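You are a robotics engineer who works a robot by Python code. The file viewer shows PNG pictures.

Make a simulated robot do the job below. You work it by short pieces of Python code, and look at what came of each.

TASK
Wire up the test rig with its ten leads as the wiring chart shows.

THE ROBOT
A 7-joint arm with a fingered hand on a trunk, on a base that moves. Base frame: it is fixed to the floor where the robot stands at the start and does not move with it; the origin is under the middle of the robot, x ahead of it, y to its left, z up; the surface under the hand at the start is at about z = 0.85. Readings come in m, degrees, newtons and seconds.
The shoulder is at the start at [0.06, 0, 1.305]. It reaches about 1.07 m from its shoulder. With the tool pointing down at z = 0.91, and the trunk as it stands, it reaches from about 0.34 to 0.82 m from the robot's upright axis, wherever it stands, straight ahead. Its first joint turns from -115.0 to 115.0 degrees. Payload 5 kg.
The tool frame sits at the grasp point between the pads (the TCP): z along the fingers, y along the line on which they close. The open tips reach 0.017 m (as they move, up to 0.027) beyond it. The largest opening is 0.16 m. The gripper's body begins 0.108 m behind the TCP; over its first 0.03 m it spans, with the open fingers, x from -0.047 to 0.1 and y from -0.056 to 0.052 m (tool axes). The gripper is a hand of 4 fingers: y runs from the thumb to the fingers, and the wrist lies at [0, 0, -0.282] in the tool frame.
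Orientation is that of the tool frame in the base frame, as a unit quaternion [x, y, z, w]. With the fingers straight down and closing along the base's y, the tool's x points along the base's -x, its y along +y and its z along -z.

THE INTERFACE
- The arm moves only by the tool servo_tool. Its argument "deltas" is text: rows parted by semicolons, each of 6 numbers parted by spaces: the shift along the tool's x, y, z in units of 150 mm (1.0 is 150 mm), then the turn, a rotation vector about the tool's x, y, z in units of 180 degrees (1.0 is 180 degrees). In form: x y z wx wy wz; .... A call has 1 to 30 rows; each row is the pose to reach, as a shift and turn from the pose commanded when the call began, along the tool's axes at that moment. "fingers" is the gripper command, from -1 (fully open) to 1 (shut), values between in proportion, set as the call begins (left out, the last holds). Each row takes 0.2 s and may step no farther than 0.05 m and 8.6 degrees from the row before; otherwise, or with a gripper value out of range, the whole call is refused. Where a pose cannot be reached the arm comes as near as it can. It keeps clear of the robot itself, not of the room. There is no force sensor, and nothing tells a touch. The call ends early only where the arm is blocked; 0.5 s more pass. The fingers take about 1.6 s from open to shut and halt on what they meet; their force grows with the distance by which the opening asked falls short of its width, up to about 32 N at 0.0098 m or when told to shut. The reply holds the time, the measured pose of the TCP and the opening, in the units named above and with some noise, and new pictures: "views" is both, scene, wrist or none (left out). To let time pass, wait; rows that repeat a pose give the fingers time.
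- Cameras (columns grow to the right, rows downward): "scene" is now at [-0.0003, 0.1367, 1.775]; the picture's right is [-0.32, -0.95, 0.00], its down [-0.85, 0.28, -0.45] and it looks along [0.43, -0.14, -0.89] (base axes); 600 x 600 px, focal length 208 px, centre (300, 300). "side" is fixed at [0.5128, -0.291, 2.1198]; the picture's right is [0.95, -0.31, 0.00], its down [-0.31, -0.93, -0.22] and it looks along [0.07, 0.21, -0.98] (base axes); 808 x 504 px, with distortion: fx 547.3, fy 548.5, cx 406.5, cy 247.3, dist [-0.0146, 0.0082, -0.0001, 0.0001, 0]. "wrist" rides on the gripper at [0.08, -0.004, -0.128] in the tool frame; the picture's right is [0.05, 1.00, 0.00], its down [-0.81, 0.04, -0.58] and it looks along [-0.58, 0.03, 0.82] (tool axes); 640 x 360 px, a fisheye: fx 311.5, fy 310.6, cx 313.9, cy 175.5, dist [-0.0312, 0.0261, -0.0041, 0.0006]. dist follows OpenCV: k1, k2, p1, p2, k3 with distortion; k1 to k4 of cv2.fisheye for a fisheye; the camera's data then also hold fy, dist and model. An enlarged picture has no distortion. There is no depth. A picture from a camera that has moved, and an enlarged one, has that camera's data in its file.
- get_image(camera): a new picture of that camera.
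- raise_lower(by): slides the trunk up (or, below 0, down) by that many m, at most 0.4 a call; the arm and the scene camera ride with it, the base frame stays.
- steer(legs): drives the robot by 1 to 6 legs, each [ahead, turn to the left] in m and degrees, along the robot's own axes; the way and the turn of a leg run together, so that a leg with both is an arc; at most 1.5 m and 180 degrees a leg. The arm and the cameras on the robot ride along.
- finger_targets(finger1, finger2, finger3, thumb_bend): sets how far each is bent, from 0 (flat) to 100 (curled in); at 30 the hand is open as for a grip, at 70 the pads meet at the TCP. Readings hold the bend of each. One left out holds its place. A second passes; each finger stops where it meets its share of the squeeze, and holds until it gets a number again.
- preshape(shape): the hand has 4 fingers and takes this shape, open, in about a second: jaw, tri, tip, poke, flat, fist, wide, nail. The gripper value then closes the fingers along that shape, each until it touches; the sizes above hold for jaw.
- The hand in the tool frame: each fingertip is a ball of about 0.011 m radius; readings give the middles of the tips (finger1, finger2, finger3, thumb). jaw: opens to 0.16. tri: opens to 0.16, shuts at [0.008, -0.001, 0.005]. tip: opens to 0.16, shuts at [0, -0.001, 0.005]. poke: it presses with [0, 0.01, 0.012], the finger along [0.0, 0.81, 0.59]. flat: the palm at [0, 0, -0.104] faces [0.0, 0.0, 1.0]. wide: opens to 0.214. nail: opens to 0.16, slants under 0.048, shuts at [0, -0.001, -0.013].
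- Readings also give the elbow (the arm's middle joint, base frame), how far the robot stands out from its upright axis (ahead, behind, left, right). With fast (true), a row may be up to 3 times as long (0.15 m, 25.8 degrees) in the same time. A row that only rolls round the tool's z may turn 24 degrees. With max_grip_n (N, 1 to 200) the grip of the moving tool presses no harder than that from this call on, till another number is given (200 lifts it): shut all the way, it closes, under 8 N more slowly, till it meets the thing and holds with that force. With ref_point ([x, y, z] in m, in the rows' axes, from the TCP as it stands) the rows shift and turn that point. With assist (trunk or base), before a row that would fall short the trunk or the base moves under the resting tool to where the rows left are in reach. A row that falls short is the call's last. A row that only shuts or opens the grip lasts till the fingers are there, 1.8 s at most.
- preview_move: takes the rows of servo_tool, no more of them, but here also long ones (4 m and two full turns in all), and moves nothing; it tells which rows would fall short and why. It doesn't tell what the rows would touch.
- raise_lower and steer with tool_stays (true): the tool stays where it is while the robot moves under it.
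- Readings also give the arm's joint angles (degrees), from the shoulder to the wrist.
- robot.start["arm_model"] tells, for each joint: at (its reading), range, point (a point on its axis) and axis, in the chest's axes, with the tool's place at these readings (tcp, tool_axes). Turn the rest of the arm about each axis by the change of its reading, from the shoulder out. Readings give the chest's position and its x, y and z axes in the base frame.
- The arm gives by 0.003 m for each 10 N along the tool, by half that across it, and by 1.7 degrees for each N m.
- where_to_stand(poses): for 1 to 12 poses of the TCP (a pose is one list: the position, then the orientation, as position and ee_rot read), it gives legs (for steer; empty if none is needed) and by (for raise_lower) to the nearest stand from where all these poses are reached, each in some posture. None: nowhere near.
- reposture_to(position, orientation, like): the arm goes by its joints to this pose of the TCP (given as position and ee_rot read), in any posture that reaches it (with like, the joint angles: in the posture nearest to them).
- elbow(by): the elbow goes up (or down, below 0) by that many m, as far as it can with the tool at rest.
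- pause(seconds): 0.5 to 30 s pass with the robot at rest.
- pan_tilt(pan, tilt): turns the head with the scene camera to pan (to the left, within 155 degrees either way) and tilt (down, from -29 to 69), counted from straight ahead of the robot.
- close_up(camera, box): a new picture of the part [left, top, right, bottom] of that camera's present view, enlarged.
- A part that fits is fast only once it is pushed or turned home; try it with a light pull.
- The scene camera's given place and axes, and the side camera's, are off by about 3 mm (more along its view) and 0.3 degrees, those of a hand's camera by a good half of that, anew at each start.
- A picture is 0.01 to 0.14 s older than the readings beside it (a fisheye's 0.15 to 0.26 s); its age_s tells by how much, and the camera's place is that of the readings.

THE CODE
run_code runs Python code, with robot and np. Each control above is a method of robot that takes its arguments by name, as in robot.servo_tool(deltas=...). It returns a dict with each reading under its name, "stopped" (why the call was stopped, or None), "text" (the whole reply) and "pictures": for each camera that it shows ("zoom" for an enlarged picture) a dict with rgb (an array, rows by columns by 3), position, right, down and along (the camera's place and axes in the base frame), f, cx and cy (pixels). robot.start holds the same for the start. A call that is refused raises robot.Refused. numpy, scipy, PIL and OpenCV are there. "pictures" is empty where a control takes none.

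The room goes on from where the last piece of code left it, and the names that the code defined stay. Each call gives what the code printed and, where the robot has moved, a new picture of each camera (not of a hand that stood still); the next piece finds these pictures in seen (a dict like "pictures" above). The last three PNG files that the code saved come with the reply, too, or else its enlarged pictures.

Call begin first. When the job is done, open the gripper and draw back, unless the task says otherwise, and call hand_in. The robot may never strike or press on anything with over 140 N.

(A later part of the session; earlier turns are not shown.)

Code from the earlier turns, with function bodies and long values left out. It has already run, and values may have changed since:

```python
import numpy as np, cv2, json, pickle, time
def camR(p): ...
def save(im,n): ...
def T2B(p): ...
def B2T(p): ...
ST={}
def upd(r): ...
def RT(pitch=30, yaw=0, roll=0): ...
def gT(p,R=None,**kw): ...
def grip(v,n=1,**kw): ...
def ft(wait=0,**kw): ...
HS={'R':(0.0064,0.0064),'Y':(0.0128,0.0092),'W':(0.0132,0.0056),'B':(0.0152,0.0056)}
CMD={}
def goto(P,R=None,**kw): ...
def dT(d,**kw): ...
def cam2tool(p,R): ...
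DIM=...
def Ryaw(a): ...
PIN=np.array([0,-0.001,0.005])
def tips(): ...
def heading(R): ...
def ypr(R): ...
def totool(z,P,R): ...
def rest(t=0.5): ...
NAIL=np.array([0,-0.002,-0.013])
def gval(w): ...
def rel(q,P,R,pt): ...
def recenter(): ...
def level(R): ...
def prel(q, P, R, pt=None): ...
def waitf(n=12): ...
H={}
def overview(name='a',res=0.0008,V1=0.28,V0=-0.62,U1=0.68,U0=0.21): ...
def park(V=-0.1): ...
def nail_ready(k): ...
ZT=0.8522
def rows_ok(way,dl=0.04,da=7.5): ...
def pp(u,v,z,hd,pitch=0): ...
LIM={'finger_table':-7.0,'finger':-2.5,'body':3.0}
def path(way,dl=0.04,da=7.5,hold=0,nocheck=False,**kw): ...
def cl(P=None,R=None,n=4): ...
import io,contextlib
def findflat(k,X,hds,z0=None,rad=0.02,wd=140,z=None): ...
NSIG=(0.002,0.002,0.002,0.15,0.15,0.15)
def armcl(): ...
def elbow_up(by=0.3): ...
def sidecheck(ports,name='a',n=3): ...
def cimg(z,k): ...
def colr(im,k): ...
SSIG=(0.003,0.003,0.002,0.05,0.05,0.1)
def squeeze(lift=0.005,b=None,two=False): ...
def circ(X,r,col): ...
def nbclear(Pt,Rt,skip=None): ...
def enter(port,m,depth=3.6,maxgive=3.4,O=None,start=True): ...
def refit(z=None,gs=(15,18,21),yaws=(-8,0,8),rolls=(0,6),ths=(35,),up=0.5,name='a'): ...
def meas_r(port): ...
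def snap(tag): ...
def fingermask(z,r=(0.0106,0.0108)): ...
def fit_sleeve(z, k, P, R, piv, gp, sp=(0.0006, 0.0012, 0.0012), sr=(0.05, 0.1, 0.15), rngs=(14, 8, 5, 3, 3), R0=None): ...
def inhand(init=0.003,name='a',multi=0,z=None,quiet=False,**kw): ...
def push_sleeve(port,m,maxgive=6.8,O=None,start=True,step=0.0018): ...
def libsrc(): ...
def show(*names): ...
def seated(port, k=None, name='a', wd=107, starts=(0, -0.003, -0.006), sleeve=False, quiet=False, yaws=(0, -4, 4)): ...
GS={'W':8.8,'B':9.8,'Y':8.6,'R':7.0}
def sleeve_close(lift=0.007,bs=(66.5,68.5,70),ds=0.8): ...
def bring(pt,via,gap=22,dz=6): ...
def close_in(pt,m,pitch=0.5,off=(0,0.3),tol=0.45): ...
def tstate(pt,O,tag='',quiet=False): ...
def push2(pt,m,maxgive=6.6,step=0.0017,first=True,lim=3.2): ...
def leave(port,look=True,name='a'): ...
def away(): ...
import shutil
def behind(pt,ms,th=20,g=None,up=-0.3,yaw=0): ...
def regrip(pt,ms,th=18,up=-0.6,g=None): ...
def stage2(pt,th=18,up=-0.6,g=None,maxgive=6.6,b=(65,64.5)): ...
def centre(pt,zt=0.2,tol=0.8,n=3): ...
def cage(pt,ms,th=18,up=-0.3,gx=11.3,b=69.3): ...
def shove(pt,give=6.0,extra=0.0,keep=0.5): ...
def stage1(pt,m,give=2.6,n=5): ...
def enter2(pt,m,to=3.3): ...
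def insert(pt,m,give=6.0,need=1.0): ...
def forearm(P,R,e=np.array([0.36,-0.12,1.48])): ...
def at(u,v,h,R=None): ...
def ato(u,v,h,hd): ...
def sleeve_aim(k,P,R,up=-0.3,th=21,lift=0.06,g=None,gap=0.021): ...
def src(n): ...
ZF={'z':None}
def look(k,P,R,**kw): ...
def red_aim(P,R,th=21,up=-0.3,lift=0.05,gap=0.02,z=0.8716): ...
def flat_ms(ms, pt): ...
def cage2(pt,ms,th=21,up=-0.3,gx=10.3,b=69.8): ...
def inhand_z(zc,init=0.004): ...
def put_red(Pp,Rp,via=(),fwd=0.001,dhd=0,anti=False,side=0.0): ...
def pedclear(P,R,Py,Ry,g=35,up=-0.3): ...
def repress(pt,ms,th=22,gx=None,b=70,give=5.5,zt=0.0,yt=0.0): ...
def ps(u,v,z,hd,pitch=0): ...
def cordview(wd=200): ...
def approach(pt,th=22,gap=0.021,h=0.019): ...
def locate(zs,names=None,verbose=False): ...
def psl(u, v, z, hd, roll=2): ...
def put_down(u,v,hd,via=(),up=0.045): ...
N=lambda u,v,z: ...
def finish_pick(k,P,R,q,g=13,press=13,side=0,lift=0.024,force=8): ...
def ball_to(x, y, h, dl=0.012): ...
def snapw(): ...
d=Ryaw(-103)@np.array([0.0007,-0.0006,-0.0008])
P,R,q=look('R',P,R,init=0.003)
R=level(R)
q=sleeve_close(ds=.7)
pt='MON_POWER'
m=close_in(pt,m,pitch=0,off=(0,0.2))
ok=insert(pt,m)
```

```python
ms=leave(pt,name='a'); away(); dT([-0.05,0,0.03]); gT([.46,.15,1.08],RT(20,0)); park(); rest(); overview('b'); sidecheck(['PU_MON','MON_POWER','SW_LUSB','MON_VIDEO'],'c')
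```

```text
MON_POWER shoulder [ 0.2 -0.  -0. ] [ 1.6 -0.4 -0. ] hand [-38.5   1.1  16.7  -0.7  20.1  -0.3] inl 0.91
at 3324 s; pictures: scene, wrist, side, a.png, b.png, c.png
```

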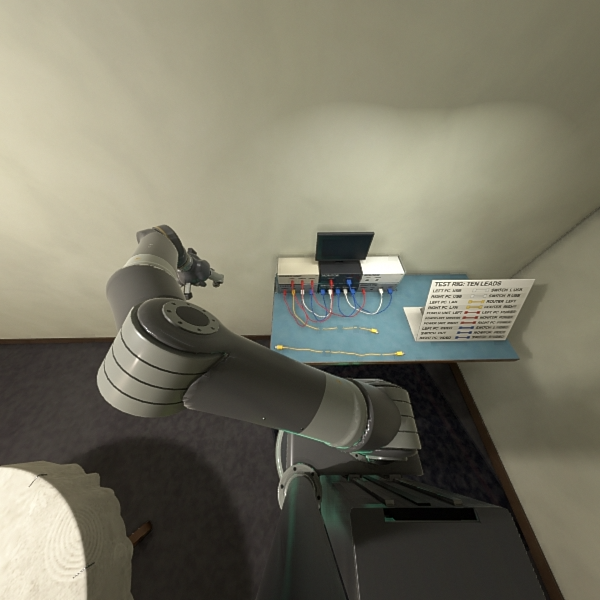

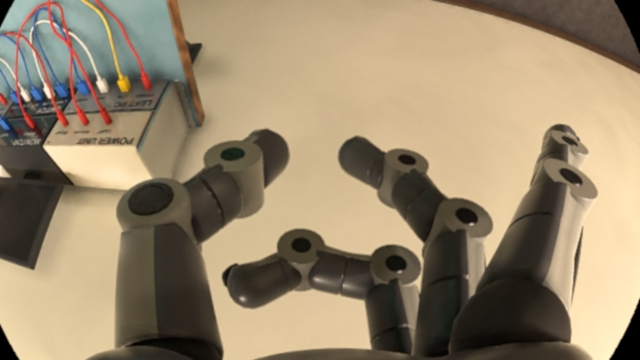

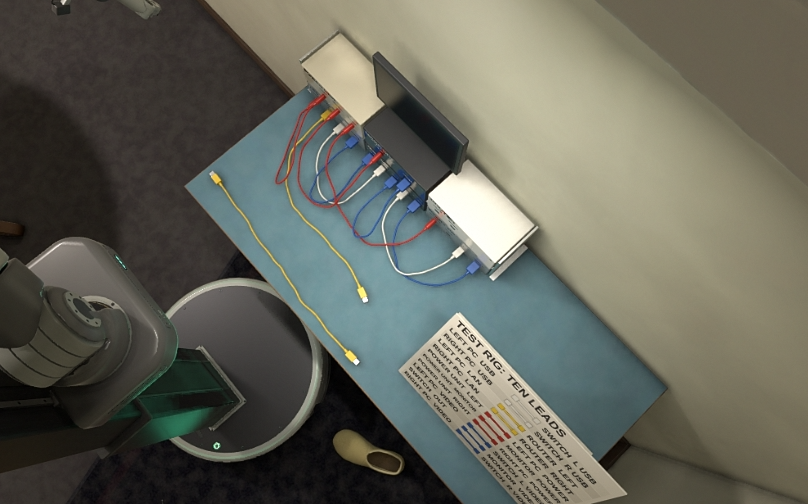

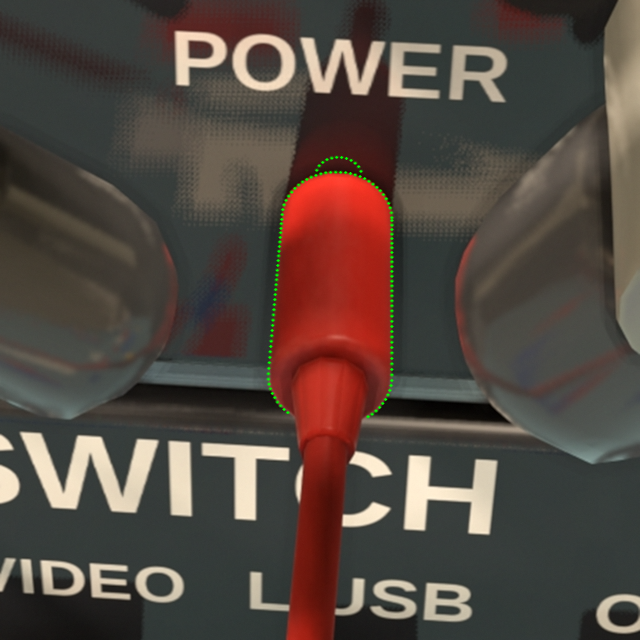

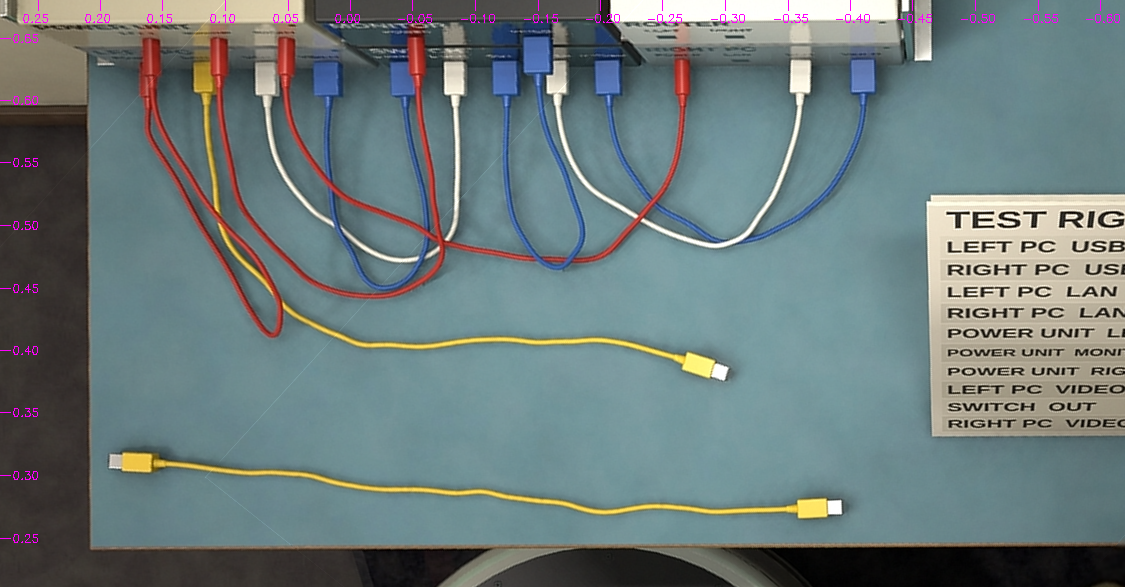

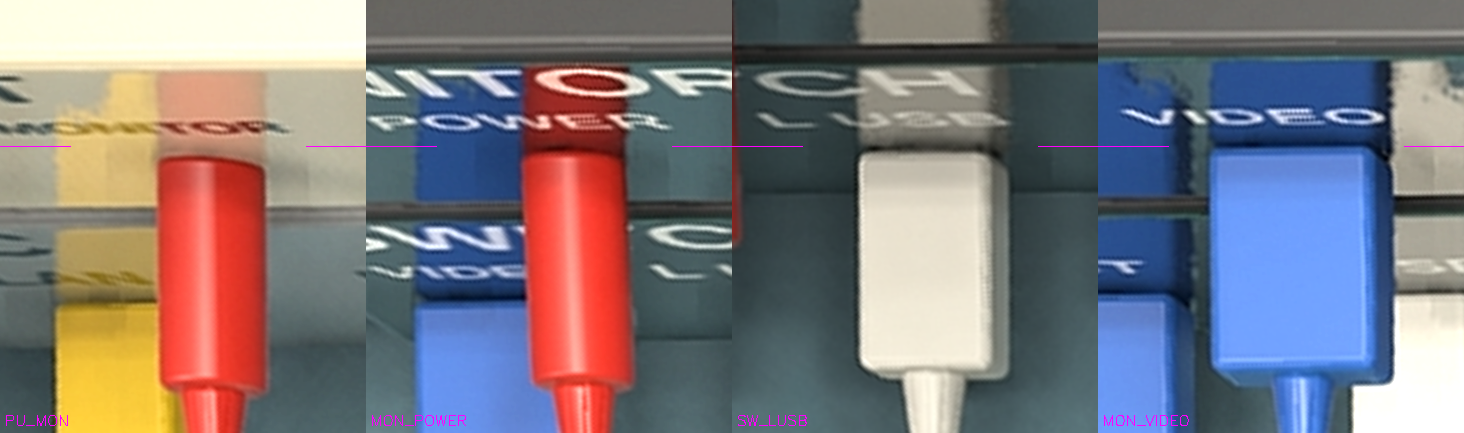

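```python
show('spheres','clearance','cl','check','meas','meas_q','aim','pport','tiptool')
nail_ready('Y'); grip(gval(0.012)); waitf(); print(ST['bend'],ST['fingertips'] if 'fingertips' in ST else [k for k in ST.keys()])
ft(0.5,finger1=0,finger3=0); ft(0.5,finger1=0,finger3=0); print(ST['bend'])
```

```text
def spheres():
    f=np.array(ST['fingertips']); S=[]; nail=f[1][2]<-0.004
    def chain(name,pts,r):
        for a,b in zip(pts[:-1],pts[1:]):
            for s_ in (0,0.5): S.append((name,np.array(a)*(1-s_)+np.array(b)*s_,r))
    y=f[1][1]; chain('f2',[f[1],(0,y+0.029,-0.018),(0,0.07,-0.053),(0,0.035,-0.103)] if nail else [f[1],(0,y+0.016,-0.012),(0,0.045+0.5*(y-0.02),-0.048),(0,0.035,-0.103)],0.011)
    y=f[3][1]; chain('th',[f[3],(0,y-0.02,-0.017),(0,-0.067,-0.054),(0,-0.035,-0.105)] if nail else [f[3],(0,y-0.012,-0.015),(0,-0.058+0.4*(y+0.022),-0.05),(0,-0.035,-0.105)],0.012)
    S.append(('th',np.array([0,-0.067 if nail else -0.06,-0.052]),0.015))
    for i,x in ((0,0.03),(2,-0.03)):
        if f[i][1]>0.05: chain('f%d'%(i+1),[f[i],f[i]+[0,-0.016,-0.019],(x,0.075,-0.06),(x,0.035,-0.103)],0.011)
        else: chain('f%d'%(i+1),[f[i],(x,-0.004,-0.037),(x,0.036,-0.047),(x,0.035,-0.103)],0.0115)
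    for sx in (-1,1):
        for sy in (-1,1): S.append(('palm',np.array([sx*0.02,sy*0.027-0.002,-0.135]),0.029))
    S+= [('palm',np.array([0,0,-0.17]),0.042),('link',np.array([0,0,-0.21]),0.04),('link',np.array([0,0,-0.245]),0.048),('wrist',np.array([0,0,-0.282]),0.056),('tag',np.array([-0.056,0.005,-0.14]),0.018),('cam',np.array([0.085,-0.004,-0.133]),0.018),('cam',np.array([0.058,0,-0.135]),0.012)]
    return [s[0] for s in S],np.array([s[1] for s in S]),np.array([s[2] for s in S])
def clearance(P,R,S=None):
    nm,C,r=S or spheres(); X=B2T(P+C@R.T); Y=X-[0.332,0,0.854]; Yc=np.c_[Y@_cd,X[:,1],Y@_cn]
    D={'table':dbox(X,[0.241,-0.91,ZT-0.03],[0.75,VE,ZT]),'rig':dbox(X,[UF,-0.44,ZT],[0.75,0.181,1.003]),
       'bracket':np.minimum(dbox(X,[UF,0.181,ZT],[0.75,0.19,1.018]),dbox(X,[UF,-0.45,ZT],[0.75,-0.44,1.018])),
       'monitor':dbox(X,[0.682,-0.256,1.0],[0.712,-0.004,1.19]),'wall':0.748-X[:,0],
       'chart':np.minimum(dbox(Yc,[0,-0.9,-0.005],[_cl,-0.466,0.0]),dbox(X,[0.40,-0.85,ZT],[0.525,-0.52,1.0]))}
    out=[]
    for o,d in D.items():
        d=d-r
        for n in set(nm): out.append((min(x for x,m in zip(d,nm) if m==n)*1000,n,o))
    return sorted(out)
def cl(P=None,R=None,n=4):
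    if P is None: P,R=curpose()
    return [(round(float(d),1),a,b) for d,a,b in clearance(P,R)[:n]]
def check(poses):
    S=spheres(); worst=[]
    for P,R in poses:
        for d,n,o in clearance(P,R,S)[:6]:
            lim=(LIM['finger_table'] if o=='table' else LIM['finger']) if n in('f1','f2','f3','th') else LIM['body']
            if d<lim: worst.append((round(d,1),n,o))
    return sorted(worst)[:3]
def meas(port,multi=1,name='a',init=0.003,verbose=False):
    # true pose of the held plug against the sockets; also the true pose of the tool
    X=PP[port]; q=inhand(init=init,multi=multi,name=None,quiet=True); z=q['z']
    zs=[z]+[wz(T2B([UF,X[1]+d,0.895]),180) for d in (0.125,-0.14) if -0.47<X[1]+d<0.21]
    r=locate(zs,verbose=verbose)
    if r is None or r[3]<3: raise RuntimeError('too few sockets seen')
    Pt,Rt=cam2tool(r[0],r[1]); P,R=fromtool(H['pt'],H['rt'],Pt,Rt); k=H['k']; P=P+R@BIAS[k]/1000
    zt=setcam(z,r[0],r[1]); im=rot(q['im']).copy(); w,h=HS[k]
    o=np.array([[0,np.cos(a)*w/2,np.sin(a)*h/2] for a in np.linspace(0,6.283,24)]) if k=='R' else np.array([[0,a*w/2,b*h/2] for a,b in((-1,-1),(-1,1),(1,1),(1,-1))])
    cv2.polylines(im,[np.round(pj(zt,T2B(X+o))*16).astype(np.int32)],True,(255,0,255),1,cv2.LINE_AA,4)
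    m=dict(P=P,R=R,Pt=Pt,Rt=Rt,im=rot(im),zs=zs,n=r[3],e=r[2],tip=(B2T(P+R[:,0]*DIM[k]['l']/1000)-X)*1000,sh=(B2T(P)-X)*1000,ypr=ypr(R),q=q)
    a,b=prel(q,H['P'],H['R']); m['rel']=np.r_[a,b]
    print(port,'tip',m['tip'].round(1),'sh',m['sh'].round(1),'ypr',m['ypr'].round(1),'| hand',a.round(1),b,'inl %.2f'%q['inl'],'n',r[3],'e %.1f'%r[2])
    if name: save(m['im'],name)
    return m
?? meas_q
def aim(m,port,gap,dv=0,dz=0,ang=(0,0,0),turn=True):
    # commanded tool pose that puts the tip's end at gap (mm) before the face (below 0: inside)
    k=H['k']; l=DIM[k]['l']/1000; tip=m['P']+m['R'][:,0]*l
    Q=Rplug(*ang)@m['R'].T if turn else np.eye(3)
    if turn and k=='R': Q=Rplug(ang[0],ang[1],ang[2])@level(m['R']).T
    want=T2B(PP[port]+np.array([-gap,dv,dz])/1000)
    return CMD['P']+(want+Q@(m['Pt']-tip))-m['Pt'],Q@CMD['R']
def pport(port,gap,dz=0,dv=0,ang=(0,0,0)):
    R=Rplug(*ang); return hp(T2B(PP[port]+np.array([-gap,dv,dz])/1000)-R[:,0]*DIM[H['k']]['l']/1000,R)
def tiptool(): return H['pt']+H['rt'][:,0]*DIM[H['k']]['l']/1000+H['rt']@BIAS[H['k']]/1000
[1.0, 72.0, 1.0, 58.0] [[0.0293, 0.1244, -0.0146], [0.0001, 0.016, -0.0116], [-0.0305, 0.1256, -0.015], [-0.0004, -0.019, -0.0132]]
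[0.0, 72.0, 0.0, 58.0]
at 3335 s; pictures: scene, wrist, side
```

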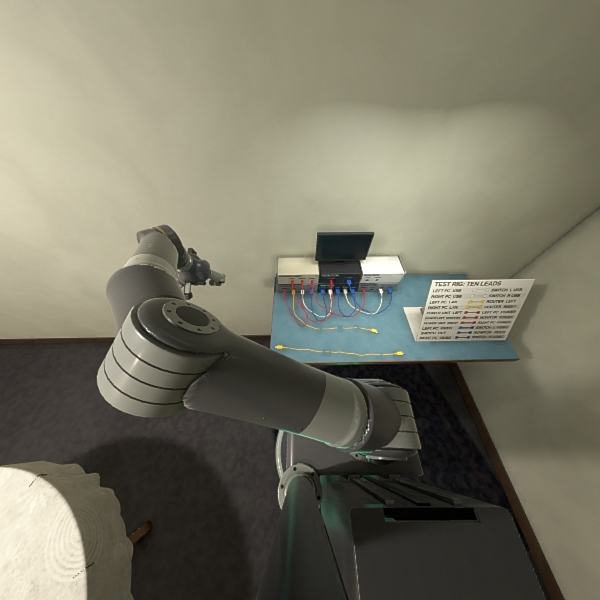

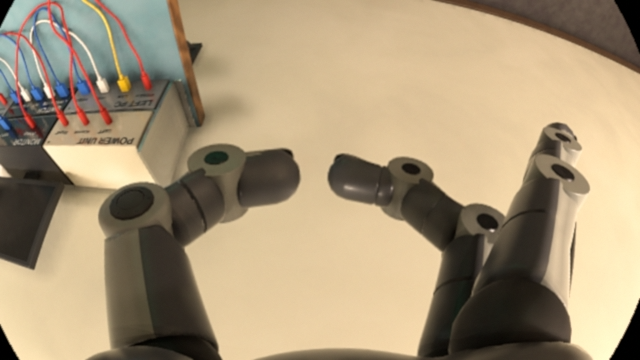

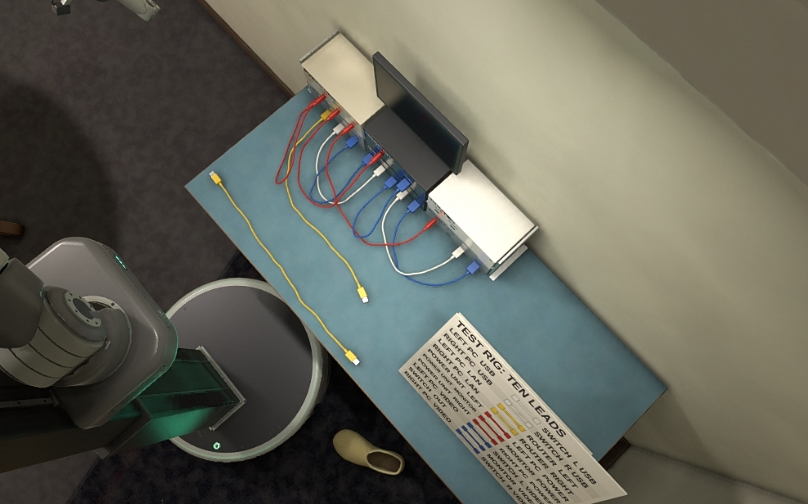

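```python
open('lib70.py','w').write('''
def ns_aim(X,hd,pitch=20,roll=5,g=33.0,press=12.6,gap=0.017,init=0.012):
    k='Y'; P=T2B([X[0],X[1],ZT+DIM[k]['H']/2000]); R=Ryaw(hd); H['sleeve']=0
    upd(robot.servo_tool(deltas='0 0 0 0 0 0',max_grip_n=200)); grip(gval(gap)); waitf(); a,c=tips(); M=(a+c)/2; M[0]=0
    Rh=RT(pitch,hd,roll); G=P-R[:,0]*g/1000; G[2]=ZT+0.042
    recenter(); way=[(G-Rh@M+[0,0,0.03],Rh),(G-Rh@M,Rh)]
    if not rows_ok(way): raise RuntimeError('no way')
    path(way); rest(); recenter()
    P,R,q=findflat(k,B2T(P-R[:,0]*0.012),[hd],rad=init,wd=115)
    if q['inl']<0.6: raise RuntimeError('bad fit')
    for i,h in enumerate((press+10,press+3,press,press)):
        R=Ryaw(heading(R)); e=np.array([-g,0,h-DIM[k]['H']/2])-rel(q,P,R,M)
        if i==3 and np.abs(e).max()<0.7: break
        Gn=CMD['P']+CMD['R']@M+R@e/1000; Rn=CMD['R']
        if i==0: Rn=RT(pitch,heading(R),roll)@cam2tool(q['z']['position'],camR(q['z']))[1].T@CMD['R']
        goto(Gn-Rn@M,Rn,hold=1,dl=0.008); rest()
        with contextlib.redirect_stdout(io.StringIO()): P,R,q=look(k,P,R,flat=True,init=0.004)
        print(rel(q,P,Ryaw(heading(R)),M).round(1),B2T(P).round(4),ypr(R).round(1),'inl %.2f'%q['inl'],cl(n=3))
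    H['k']=k; H['pt'],H['rt']=totool(q['z'],P,Ryaw(heading(R))); H['im0']=q['im']; return P,R,q
def ns_close(ask=0.002,lift=0.012):
    grip(gval(ask),n=3,max_grip_n=200); waitf(); print(ST['bend'],tips(),ST.get('opening'))
    dT([0,0,lift],dl=0.006,hold=1); rest(); a,c=tips()
    q=inhand(init=0.005,multi=1,sig=(0.002,0.002,0.002,0.15,0.2,0.15)); print('gap %.1f'%(np.linalg.norm(a-c)*1000),ST['bend']); save(np.hstack([H['im0'],q['im']]),'a'); return q
''')
exec(open('lib70.py').read()); print(NSIG, LIM)
gT([.46,.15,1.08],RT(20,0)); elbow_up(.2); nail_ready('Y')
way=[(T2B([.43,-.15,1.05]),RT(10,-30)),(T2B([.39,-.26,1.0]),RT(5,-85))]
print(rows_ok(way)); path(way); rest()
P,R,q=ns_aim((.384,-.29),-109); print(armcl())
```

```text
(0.002, 0.002, 0.002, 0.15, 0.15, 0.15) {'finger_table': -7.0, 'finger': -2.5, 'body': 3.0}
('elbow', [0.09, 0.09, 1.62], 'chart', 615, 'mon', 332) [-63.8, 25.0, -36.6, 122.6, -161.5, -23.0, 115.8]
True
found Y [ 0.3869 -0.2903  0.86  ] [-107.9   -0.6    0.3] inl 0.86
[-30.8   0.   16.4] [ 0.3861 -0.2896  0.8602] [-108.     0.7   -0. ] inl 0.93 [(11.4, 'th', 'table'), (13.2, 'f2', 'table'), (15.5, 'f1', 'table')]
[-32.6  -0.5   9.4] [ 0.3872 -0.2884  0.8601] [-108.     0.9   -0. ] inl 0.94 [(5.1, 'th', 'table'), (6.9, 'f2', 'table'), (9.2, 'f1', 'table')]
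[-34.3   0.2   5.7] [ 0.3862 -0.2904  0.8603] [-108.     0.3   -0.1] inl 0.92 [(0.1, 'th', 'table'), (1.9, 'f2', 'table'), (4.2, 'f1', 'table')]
[-32.8  -0.4   6.5] [ 0.3859 -0.2908  0.8602] [-108.     0.7   -0.2] inl 0.95 [(-0.1, 'th', 'table'), (1.7, 'f2', 'table'), (4.0, 'f1', 'table')]
('elbow', [0.32, 0.07, 1.42], 'chart', 256, 'mon', 224)
at 3360 s; pictures: scene, wrist, side, a.png
```

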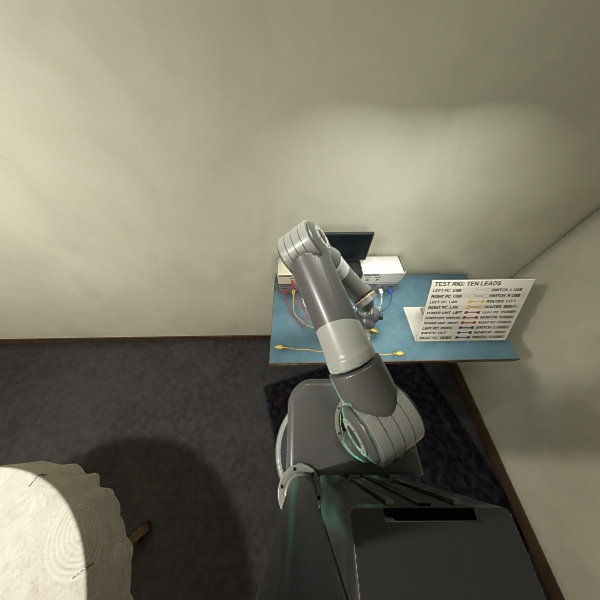

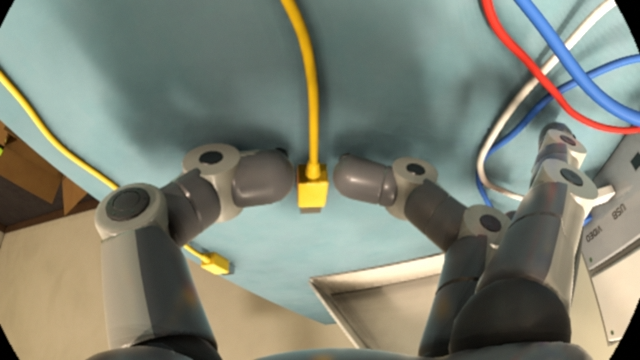

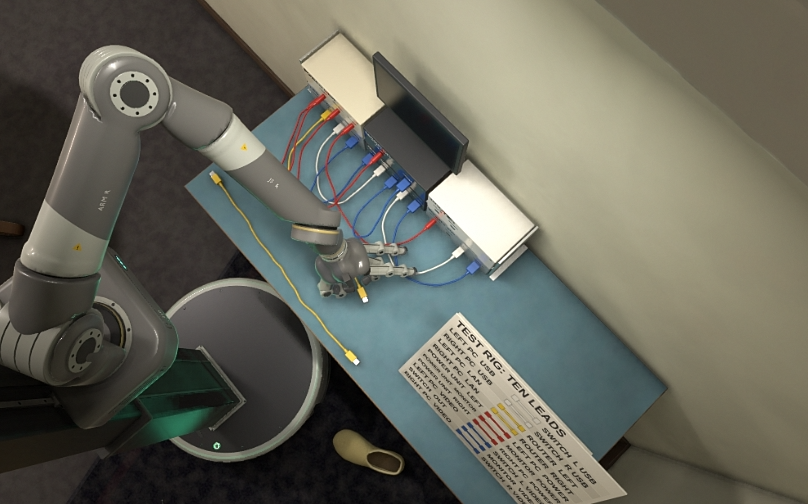

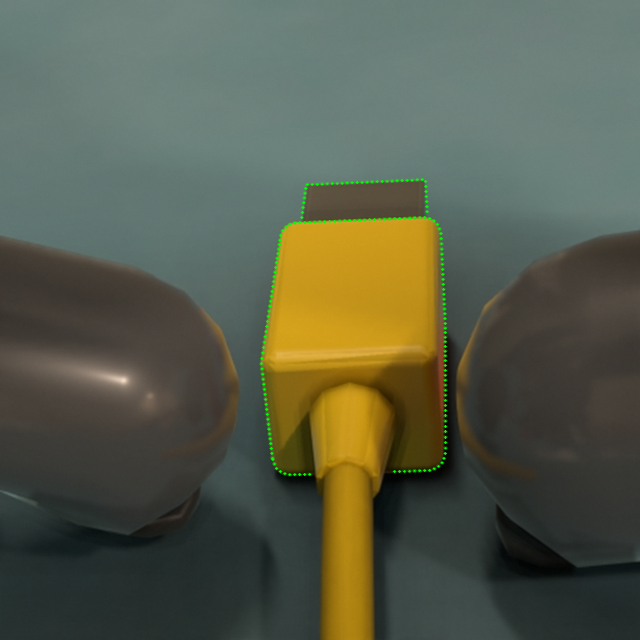

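```python
import os, glob
show('bring','close_in','insert','meas','leave','away')
```

```text
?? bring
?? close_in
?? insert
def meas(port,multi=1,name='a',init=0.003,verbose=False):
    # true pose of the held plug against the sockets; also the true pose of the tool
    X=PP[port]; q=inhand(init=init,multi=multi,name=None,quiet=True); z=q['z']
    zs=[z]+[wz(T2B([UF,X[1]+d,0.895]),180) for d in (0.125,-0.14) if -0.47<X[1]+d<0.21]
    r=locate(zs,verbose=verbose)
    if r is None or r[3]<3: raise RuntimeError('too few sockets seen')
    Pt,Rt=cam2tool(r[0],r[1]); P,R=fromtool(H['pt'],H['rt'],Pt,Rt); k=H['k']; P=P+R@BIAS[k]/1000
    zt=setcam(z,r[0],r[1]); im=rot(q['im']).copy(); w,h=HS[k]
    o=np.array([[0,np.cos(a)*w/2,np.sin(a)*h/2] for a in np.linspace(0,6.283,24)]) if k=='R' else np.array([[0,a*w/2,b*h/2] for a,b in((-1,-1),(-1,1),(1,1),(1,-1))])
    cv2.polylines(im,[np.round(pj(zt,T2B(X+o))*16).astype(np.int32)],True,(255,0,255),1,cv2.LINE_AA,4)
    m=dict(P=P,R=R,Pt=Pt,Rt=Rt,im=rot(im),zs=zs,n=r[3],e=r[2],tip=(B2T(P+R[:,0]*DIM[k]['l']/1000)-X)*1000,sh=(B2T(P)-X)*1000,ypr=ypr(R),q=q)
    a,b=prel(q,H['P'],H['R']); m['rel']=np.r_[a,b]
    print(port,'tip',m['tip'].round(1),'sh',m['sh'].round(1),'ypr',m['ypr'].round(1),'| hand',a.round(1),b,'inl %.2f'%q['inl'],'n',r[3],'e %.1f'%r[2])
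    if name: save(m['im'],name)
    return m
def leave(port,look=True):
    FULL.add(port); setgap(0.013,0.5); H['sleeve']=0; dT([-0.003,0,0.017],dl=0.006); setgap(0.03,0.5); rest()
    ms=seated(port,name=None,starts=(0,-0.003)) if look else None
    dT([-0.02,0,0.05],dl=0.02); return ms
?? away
at 3360 s; pictures: none, as the robot has not moved
```

```python
show('nail_ready','hover','nailpick','put_down','put_on','psl','pp')
```

```text
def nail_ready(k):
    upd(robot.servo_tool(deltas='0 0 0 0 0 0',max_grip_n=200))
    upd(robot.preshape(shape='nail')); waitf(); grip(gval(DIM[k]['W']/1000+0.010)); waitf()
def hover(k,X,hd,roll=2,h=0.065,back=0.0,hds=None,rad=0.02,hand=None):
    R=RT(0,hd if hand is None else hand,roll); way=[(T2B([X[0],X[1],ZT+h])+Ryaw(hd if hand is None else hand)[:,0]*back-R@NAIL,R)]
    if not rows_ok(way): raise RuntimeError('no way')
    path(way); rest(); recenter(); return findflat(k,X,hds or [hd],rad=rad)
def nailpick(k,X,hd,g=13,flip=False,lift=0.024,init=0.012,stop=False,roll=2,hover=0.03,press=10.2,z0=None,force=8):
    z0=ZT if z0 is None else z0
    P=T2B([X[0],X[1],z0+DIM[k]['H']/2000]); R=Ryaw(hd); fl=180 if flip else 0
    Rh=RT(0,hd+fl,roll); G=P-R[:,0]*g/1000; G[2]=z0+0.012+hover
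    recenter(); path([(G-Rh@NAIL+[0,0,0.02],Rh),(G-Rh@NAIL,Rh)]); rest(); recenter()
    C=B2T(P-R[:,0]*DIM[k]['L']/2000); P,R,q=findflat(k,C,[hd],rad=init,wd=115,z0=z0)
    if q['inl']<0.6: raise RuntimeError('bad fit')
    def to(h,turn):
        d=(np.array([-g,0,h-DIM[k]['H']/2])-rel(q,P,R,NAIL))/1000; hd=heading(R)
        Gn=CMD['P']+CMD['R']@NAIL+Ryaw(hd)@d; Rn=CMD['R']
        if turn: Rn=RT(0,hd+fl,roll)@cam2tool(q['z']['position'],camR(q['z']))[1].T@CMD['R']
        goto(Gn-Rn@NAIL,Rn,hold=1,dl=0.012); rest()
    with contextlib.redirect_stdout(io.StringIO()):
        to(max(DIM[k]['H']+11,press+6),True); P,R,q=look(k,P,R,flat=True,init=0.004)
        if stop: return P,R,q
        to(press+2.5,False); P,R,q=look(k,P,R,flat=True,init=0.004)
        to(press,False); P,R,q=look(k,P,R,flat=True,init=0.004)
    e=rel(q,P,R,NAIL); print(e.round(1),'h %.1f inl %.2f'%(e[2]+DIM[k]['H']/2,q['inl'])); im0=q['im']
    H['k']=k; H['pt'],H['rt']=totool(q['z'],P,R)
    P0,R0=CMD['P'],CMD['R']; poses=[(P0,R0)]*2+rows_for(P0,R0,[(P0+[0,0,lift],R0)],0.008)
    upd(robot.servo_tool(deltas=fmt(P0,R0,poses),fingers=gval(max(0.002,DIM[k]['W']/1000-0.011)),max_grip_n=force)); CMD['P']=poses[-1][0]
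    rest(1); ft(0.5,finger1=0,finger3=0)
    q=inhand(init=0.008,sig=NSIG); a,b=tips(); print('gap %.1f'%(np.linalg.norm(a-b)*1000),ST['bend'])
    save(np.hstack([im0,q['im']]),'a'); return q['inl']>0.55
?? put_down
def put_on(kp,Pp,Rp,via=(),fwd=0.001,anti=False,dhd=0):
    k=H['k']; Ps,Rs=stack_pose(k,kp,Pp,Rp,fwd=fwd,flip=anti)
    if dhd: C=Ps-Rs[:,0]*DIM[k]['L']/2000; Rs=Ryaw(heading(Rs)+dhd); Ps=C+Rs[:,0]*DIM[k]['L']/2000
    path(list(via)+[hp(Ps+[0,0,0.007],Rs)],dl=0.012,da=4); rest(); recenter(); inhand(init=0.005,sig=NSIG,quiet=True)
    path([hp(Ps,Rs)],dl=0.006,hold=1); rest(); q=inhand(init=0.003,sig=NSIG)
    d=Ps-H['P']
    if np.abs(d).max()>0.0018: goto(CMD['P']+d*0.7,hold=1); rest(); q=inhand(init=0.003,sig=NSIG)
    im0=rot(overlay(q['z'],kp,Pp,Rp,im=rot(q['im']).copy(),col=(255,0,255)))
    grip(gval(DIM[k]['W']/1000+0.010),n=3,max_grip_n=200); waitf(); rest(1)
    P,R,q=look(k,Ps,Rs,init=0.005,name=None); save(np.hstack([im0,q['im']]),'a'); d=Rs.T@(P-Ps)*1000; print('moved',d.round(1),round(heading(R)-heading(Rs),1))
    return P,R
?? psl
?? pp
at 3360 s; pictures: none, as the robot has not moved
```

```python
show('sleeve_aim','sleeve_close','seated','repress','cage','shove','hand_ready','approach')
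```

```text
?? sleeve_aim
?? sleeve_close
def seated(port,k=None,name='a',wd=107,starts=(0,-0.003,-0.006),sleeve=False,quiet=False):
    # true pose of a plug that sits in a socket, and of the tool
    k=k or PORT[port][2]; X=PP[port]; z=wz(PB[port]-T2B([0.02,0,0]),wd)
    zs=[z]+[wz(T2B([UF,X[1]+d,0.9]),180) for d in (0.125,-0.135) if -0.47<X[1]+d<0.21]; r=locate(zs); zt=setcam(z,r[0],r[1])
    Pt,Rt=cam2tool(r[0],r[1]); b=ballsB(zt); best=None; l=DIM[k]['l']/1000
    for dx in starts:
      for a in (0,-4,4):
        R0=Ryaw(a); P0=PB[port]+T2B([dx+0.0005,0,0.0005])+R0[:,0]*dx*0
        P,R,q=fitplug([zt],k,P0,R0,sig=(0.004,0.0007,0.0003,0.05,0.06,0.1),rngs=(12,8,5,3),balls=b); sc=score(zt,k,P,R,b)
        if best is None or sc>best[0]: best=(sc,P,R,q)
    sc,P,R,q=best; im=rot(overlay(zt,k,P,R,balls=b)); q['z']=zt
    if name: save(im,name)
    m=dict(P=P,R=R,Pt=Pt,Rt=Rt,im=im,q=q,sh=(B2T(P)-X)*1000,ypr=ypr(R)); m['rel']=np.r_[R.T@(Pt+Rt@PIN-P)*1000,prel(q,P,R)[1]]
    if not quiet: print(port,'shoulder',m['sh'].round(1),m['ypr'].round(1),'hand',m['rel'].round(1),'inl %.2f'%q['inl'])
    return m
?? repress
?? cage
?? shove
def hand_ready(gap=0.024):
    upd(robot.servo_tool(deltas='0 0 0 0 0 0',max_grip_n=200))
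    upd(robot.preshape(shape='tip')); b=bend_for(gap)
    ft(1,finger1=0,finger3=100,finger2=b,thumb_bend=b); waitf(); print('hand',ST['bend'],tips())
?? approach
at 3360 s; pictures: none, as the robot has not moved
```

```python
import re
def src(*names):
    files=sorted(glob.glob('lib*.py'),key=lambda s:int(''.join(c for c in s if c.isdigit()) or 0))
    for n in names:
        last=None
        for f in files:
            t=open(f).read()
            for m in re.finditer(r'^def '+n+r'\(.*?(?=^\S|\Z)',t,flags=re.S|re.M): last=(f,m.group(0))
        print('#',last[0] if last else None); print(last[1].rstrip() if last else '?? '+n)
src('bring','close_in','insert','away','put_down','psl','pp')
```

```text
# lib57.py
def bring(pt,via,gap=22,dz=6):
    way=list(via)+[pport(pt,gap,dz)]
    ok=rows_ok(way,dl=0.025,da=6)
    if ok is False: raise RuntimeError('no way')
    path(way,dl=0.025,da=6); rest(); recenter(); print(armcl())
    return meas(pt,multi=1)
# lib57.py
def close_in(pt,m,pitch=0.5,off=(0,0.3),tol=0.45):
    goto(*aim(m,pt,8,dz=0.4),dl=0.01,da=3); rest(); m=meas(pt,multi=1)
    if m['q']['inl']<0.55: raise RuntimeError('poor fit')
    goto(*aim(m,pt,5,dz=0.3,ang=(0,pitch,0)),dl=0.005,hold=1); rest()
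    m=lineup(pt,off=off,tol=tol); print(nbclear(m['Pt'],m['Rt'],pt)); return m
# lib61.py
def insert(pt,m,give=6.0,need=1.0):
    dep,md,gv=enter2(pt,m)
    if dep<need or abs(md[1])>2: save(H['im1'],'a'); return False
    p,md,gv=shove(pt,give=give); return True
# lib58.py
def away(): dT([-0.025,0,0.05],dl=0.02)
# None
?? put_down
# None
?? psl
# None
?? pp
at 3360 s; pictures: none, as the robot has not moved
```

```python
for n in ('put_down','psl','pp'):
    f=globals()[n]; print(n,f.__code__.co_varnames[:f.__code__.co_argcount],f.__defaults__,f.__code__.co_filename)
print(tips(),ST['bend'])
q=ns_close()
```

```text
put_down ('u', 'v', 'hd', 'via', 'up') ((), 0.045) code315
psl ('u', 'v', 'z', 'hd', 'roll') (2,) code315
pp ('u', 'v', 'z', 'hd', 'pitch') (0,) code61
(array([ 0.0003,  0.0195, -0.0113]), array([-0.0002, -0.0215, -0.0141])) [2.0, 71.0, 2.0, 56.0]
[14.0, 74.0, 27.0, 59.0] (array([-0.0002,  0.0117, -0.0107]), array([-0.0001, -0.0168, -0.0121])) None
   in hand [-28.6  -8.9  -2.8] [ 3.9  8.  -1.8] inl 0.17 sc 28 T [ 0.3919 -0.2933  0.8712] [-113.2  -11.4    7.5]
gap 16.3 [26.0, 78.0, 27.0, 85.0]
at 3365 s; pictures: scene, wrist, side, a.png
```

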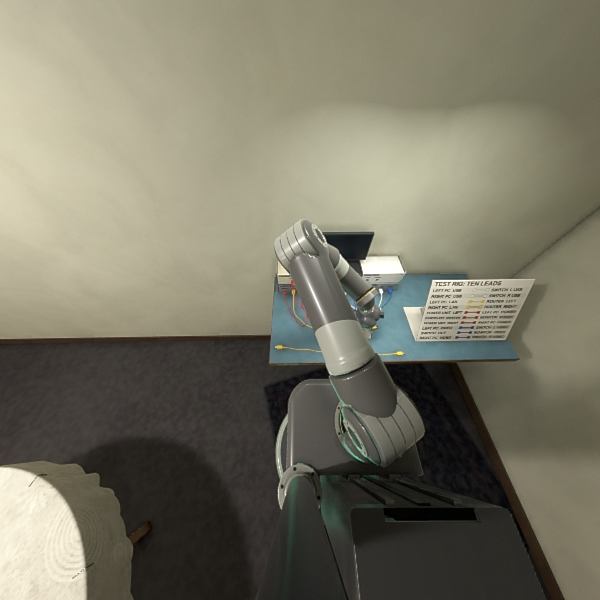

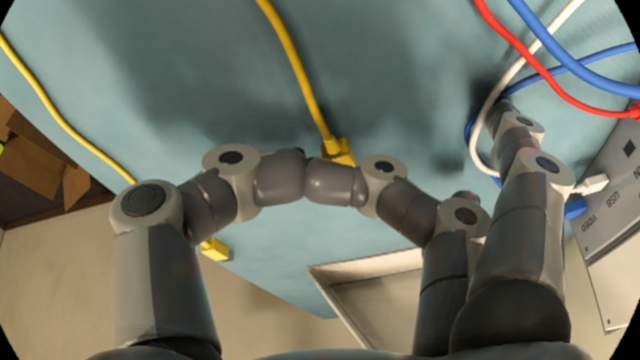

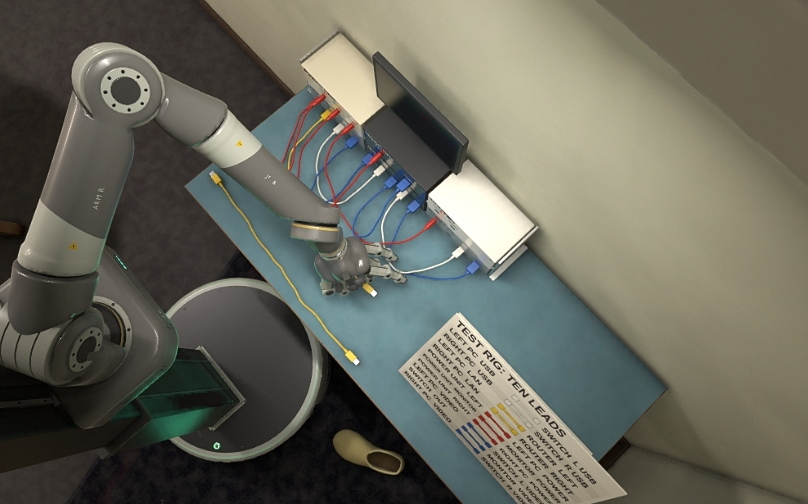

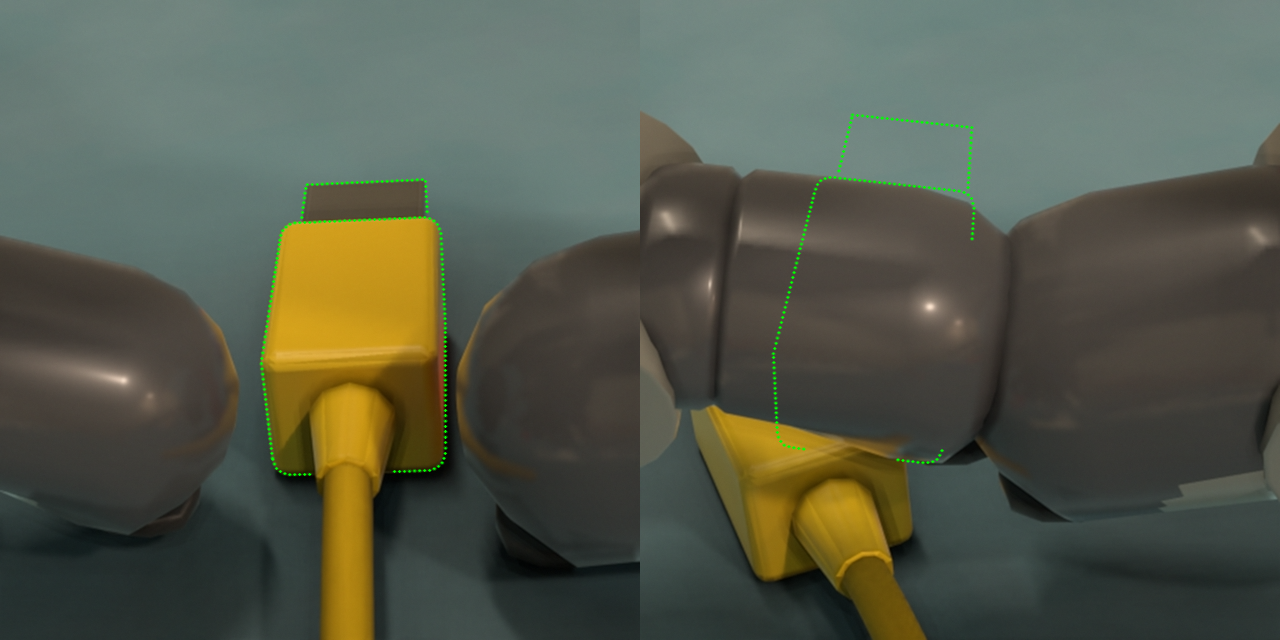

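```python
dT([0,0,0.02],dl=0.01); grip(gval(0.025)); waitf(); dT([0,0,0.03],dl=0.02); rest()
files=sorted(glob.glob('lib*.py'),key=lambda s:int(''.join(c for c in s if c.isdigit()) or 0))
for f in files[20:]:
    print(f[3:-3],re.findall(r'^def (\w+)',open(f).read(),flags=re.M))
print(DIM,GS,HS,PIN,NAIL,SSIG,NSIG)
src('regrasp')
```

```text
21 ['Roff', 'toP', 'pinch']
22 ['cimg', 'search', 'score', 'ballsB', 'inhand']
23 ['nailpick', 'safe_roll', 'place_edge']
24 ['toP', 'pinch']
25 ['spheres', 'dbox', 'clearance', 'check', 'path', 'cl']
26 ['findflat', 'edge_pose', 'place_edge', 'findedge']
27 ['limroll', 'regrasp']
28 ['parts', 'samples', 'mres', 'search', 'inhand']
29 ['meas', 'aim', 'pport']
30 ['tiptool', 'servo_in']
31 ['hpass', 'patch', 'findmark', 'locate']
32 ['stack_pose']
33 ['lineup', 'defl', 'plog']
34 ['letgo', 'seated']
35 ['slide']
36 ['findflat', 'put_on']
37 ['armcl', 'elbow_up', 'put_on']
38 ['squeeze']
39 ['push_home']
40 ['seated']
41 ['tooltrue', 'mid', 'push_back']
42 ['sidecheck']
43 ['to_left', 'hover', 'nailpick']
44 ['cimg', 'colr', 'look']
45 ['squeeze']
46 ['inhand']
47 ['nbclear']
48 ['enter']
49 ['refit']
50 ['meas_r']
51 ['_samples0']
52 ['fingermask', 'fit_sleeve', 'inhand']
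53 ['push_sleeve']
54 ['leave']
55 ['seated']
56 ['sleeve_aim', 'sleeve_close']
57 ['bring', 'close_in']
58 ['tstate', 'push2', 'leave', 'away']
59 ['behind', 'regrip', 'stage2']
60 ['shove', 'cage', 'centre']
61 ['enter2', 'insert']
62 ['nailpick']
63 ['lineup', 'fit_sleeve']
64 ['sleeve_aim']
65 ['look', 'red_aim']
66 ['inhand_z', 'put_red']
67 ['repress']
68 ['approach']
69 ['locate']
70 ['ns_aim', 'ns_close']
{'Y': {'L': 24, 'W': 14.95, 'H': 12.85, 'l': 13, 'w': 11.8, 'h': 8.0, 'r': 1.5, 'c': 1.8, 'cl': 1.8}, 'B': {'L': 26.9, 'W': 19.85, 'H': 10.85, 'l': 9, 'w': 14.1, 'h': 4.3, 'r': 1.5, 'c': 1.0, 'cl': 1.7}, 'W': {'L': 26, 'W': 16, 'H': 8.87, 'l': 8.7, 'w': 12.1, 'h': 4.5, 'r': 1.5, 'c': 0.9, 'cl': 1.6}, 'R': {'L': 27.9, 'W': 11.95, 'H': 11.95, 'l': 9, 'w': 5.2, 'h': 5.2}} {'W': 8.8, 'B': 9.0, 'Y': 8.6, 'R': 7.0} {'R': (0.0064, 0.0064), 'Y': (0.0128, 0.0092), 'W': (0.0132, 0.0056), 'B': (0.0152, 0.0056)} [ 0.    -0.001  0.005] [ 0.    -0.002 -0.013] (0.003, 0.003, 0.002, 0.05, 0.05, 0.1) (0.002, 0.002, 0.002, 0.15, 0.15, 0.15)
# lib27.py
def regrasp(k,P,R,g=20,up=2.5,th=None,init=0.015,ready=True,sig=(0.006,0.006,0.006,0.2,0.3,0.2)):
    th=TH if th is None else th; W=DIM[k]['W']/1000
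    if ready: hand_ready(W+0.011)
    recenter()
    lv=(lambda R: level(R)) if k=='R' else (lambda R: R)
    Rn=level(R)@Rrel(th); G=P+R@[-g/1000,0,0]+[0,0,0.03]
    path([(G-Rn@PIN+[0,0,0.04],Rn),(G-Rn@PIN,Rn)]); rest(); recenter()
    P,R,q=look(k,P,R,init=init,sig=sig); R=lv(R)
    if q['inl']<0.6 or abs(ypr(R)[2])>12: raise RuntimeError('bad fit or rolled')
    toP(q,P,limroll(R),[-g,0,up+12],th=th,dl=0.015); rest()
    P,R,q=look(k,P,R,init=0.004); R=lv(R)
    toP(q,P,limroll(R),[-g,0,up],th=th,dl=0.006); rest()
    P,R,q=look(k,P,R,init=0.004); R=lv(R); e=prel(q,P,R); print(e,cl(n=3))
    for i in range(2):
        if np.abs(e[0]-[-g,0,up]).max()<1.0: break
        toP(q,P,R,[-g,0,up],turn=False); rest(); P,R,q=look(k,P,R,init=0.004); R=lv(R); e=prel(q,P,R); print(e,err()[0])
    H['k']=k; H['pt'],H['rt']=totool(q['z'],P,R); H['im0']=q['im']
at 3370 s; pictures: scene, wrist, side
```

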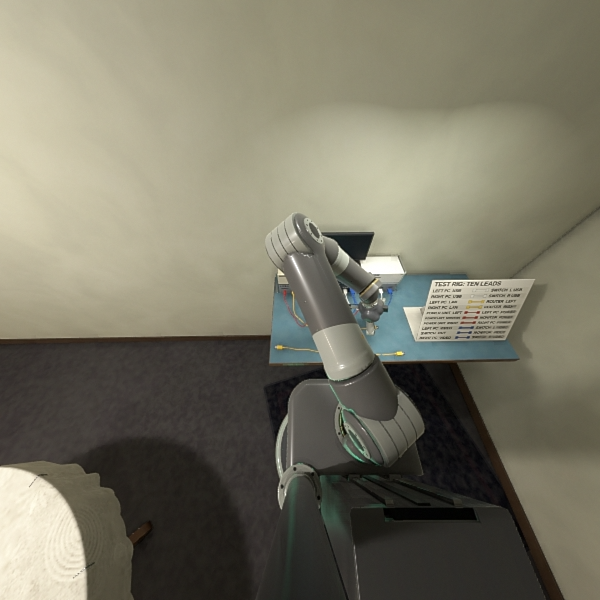

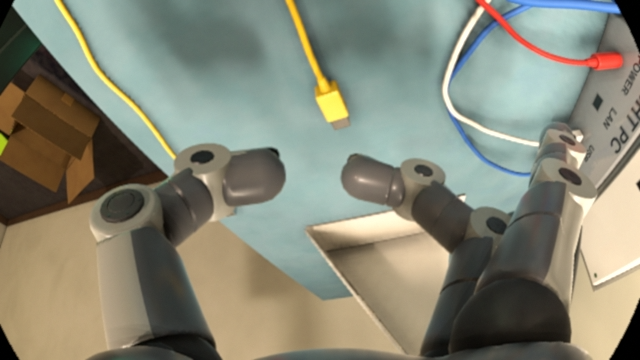

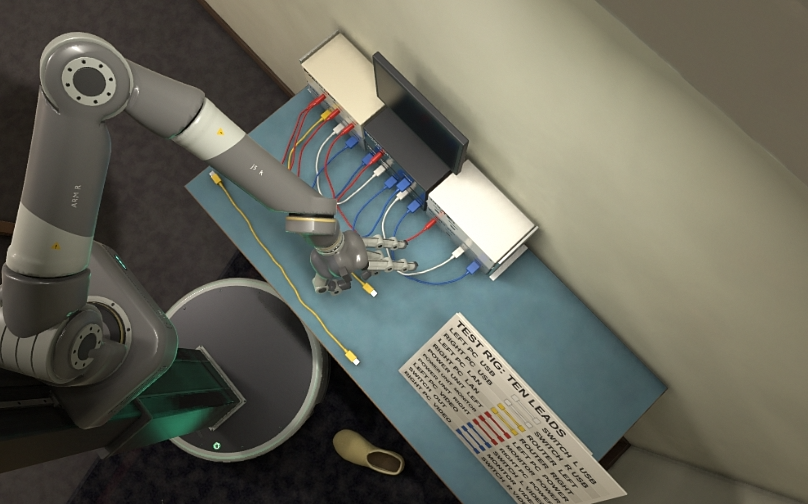

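```python
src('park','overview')
gT([.40,-.28,1.0],RT(0,-80)); gT([.44,-.15,1.05],RT(10,-30)); gT([.46,.15,1.08],RT(20,0)); park(); rest(); overview('b')
```

```text
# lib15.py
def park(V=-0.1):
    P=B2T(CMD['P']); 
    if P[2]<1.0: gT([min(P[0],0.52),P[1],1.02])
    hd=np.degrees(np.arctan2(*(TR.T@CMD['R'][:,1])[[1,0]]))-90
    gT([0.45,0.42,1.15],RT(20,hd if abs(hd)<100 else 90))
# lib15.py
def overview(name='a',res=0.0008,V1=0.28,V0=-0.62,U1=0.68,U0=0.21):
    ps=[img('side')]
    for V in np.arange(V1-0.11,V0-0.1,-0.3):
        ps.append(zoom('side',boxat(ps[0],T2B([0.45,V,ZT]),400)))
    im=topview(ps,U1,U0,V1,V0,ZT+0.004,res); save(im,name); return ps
at 3377 s; pictures: scene, wrist, side, b.png
```

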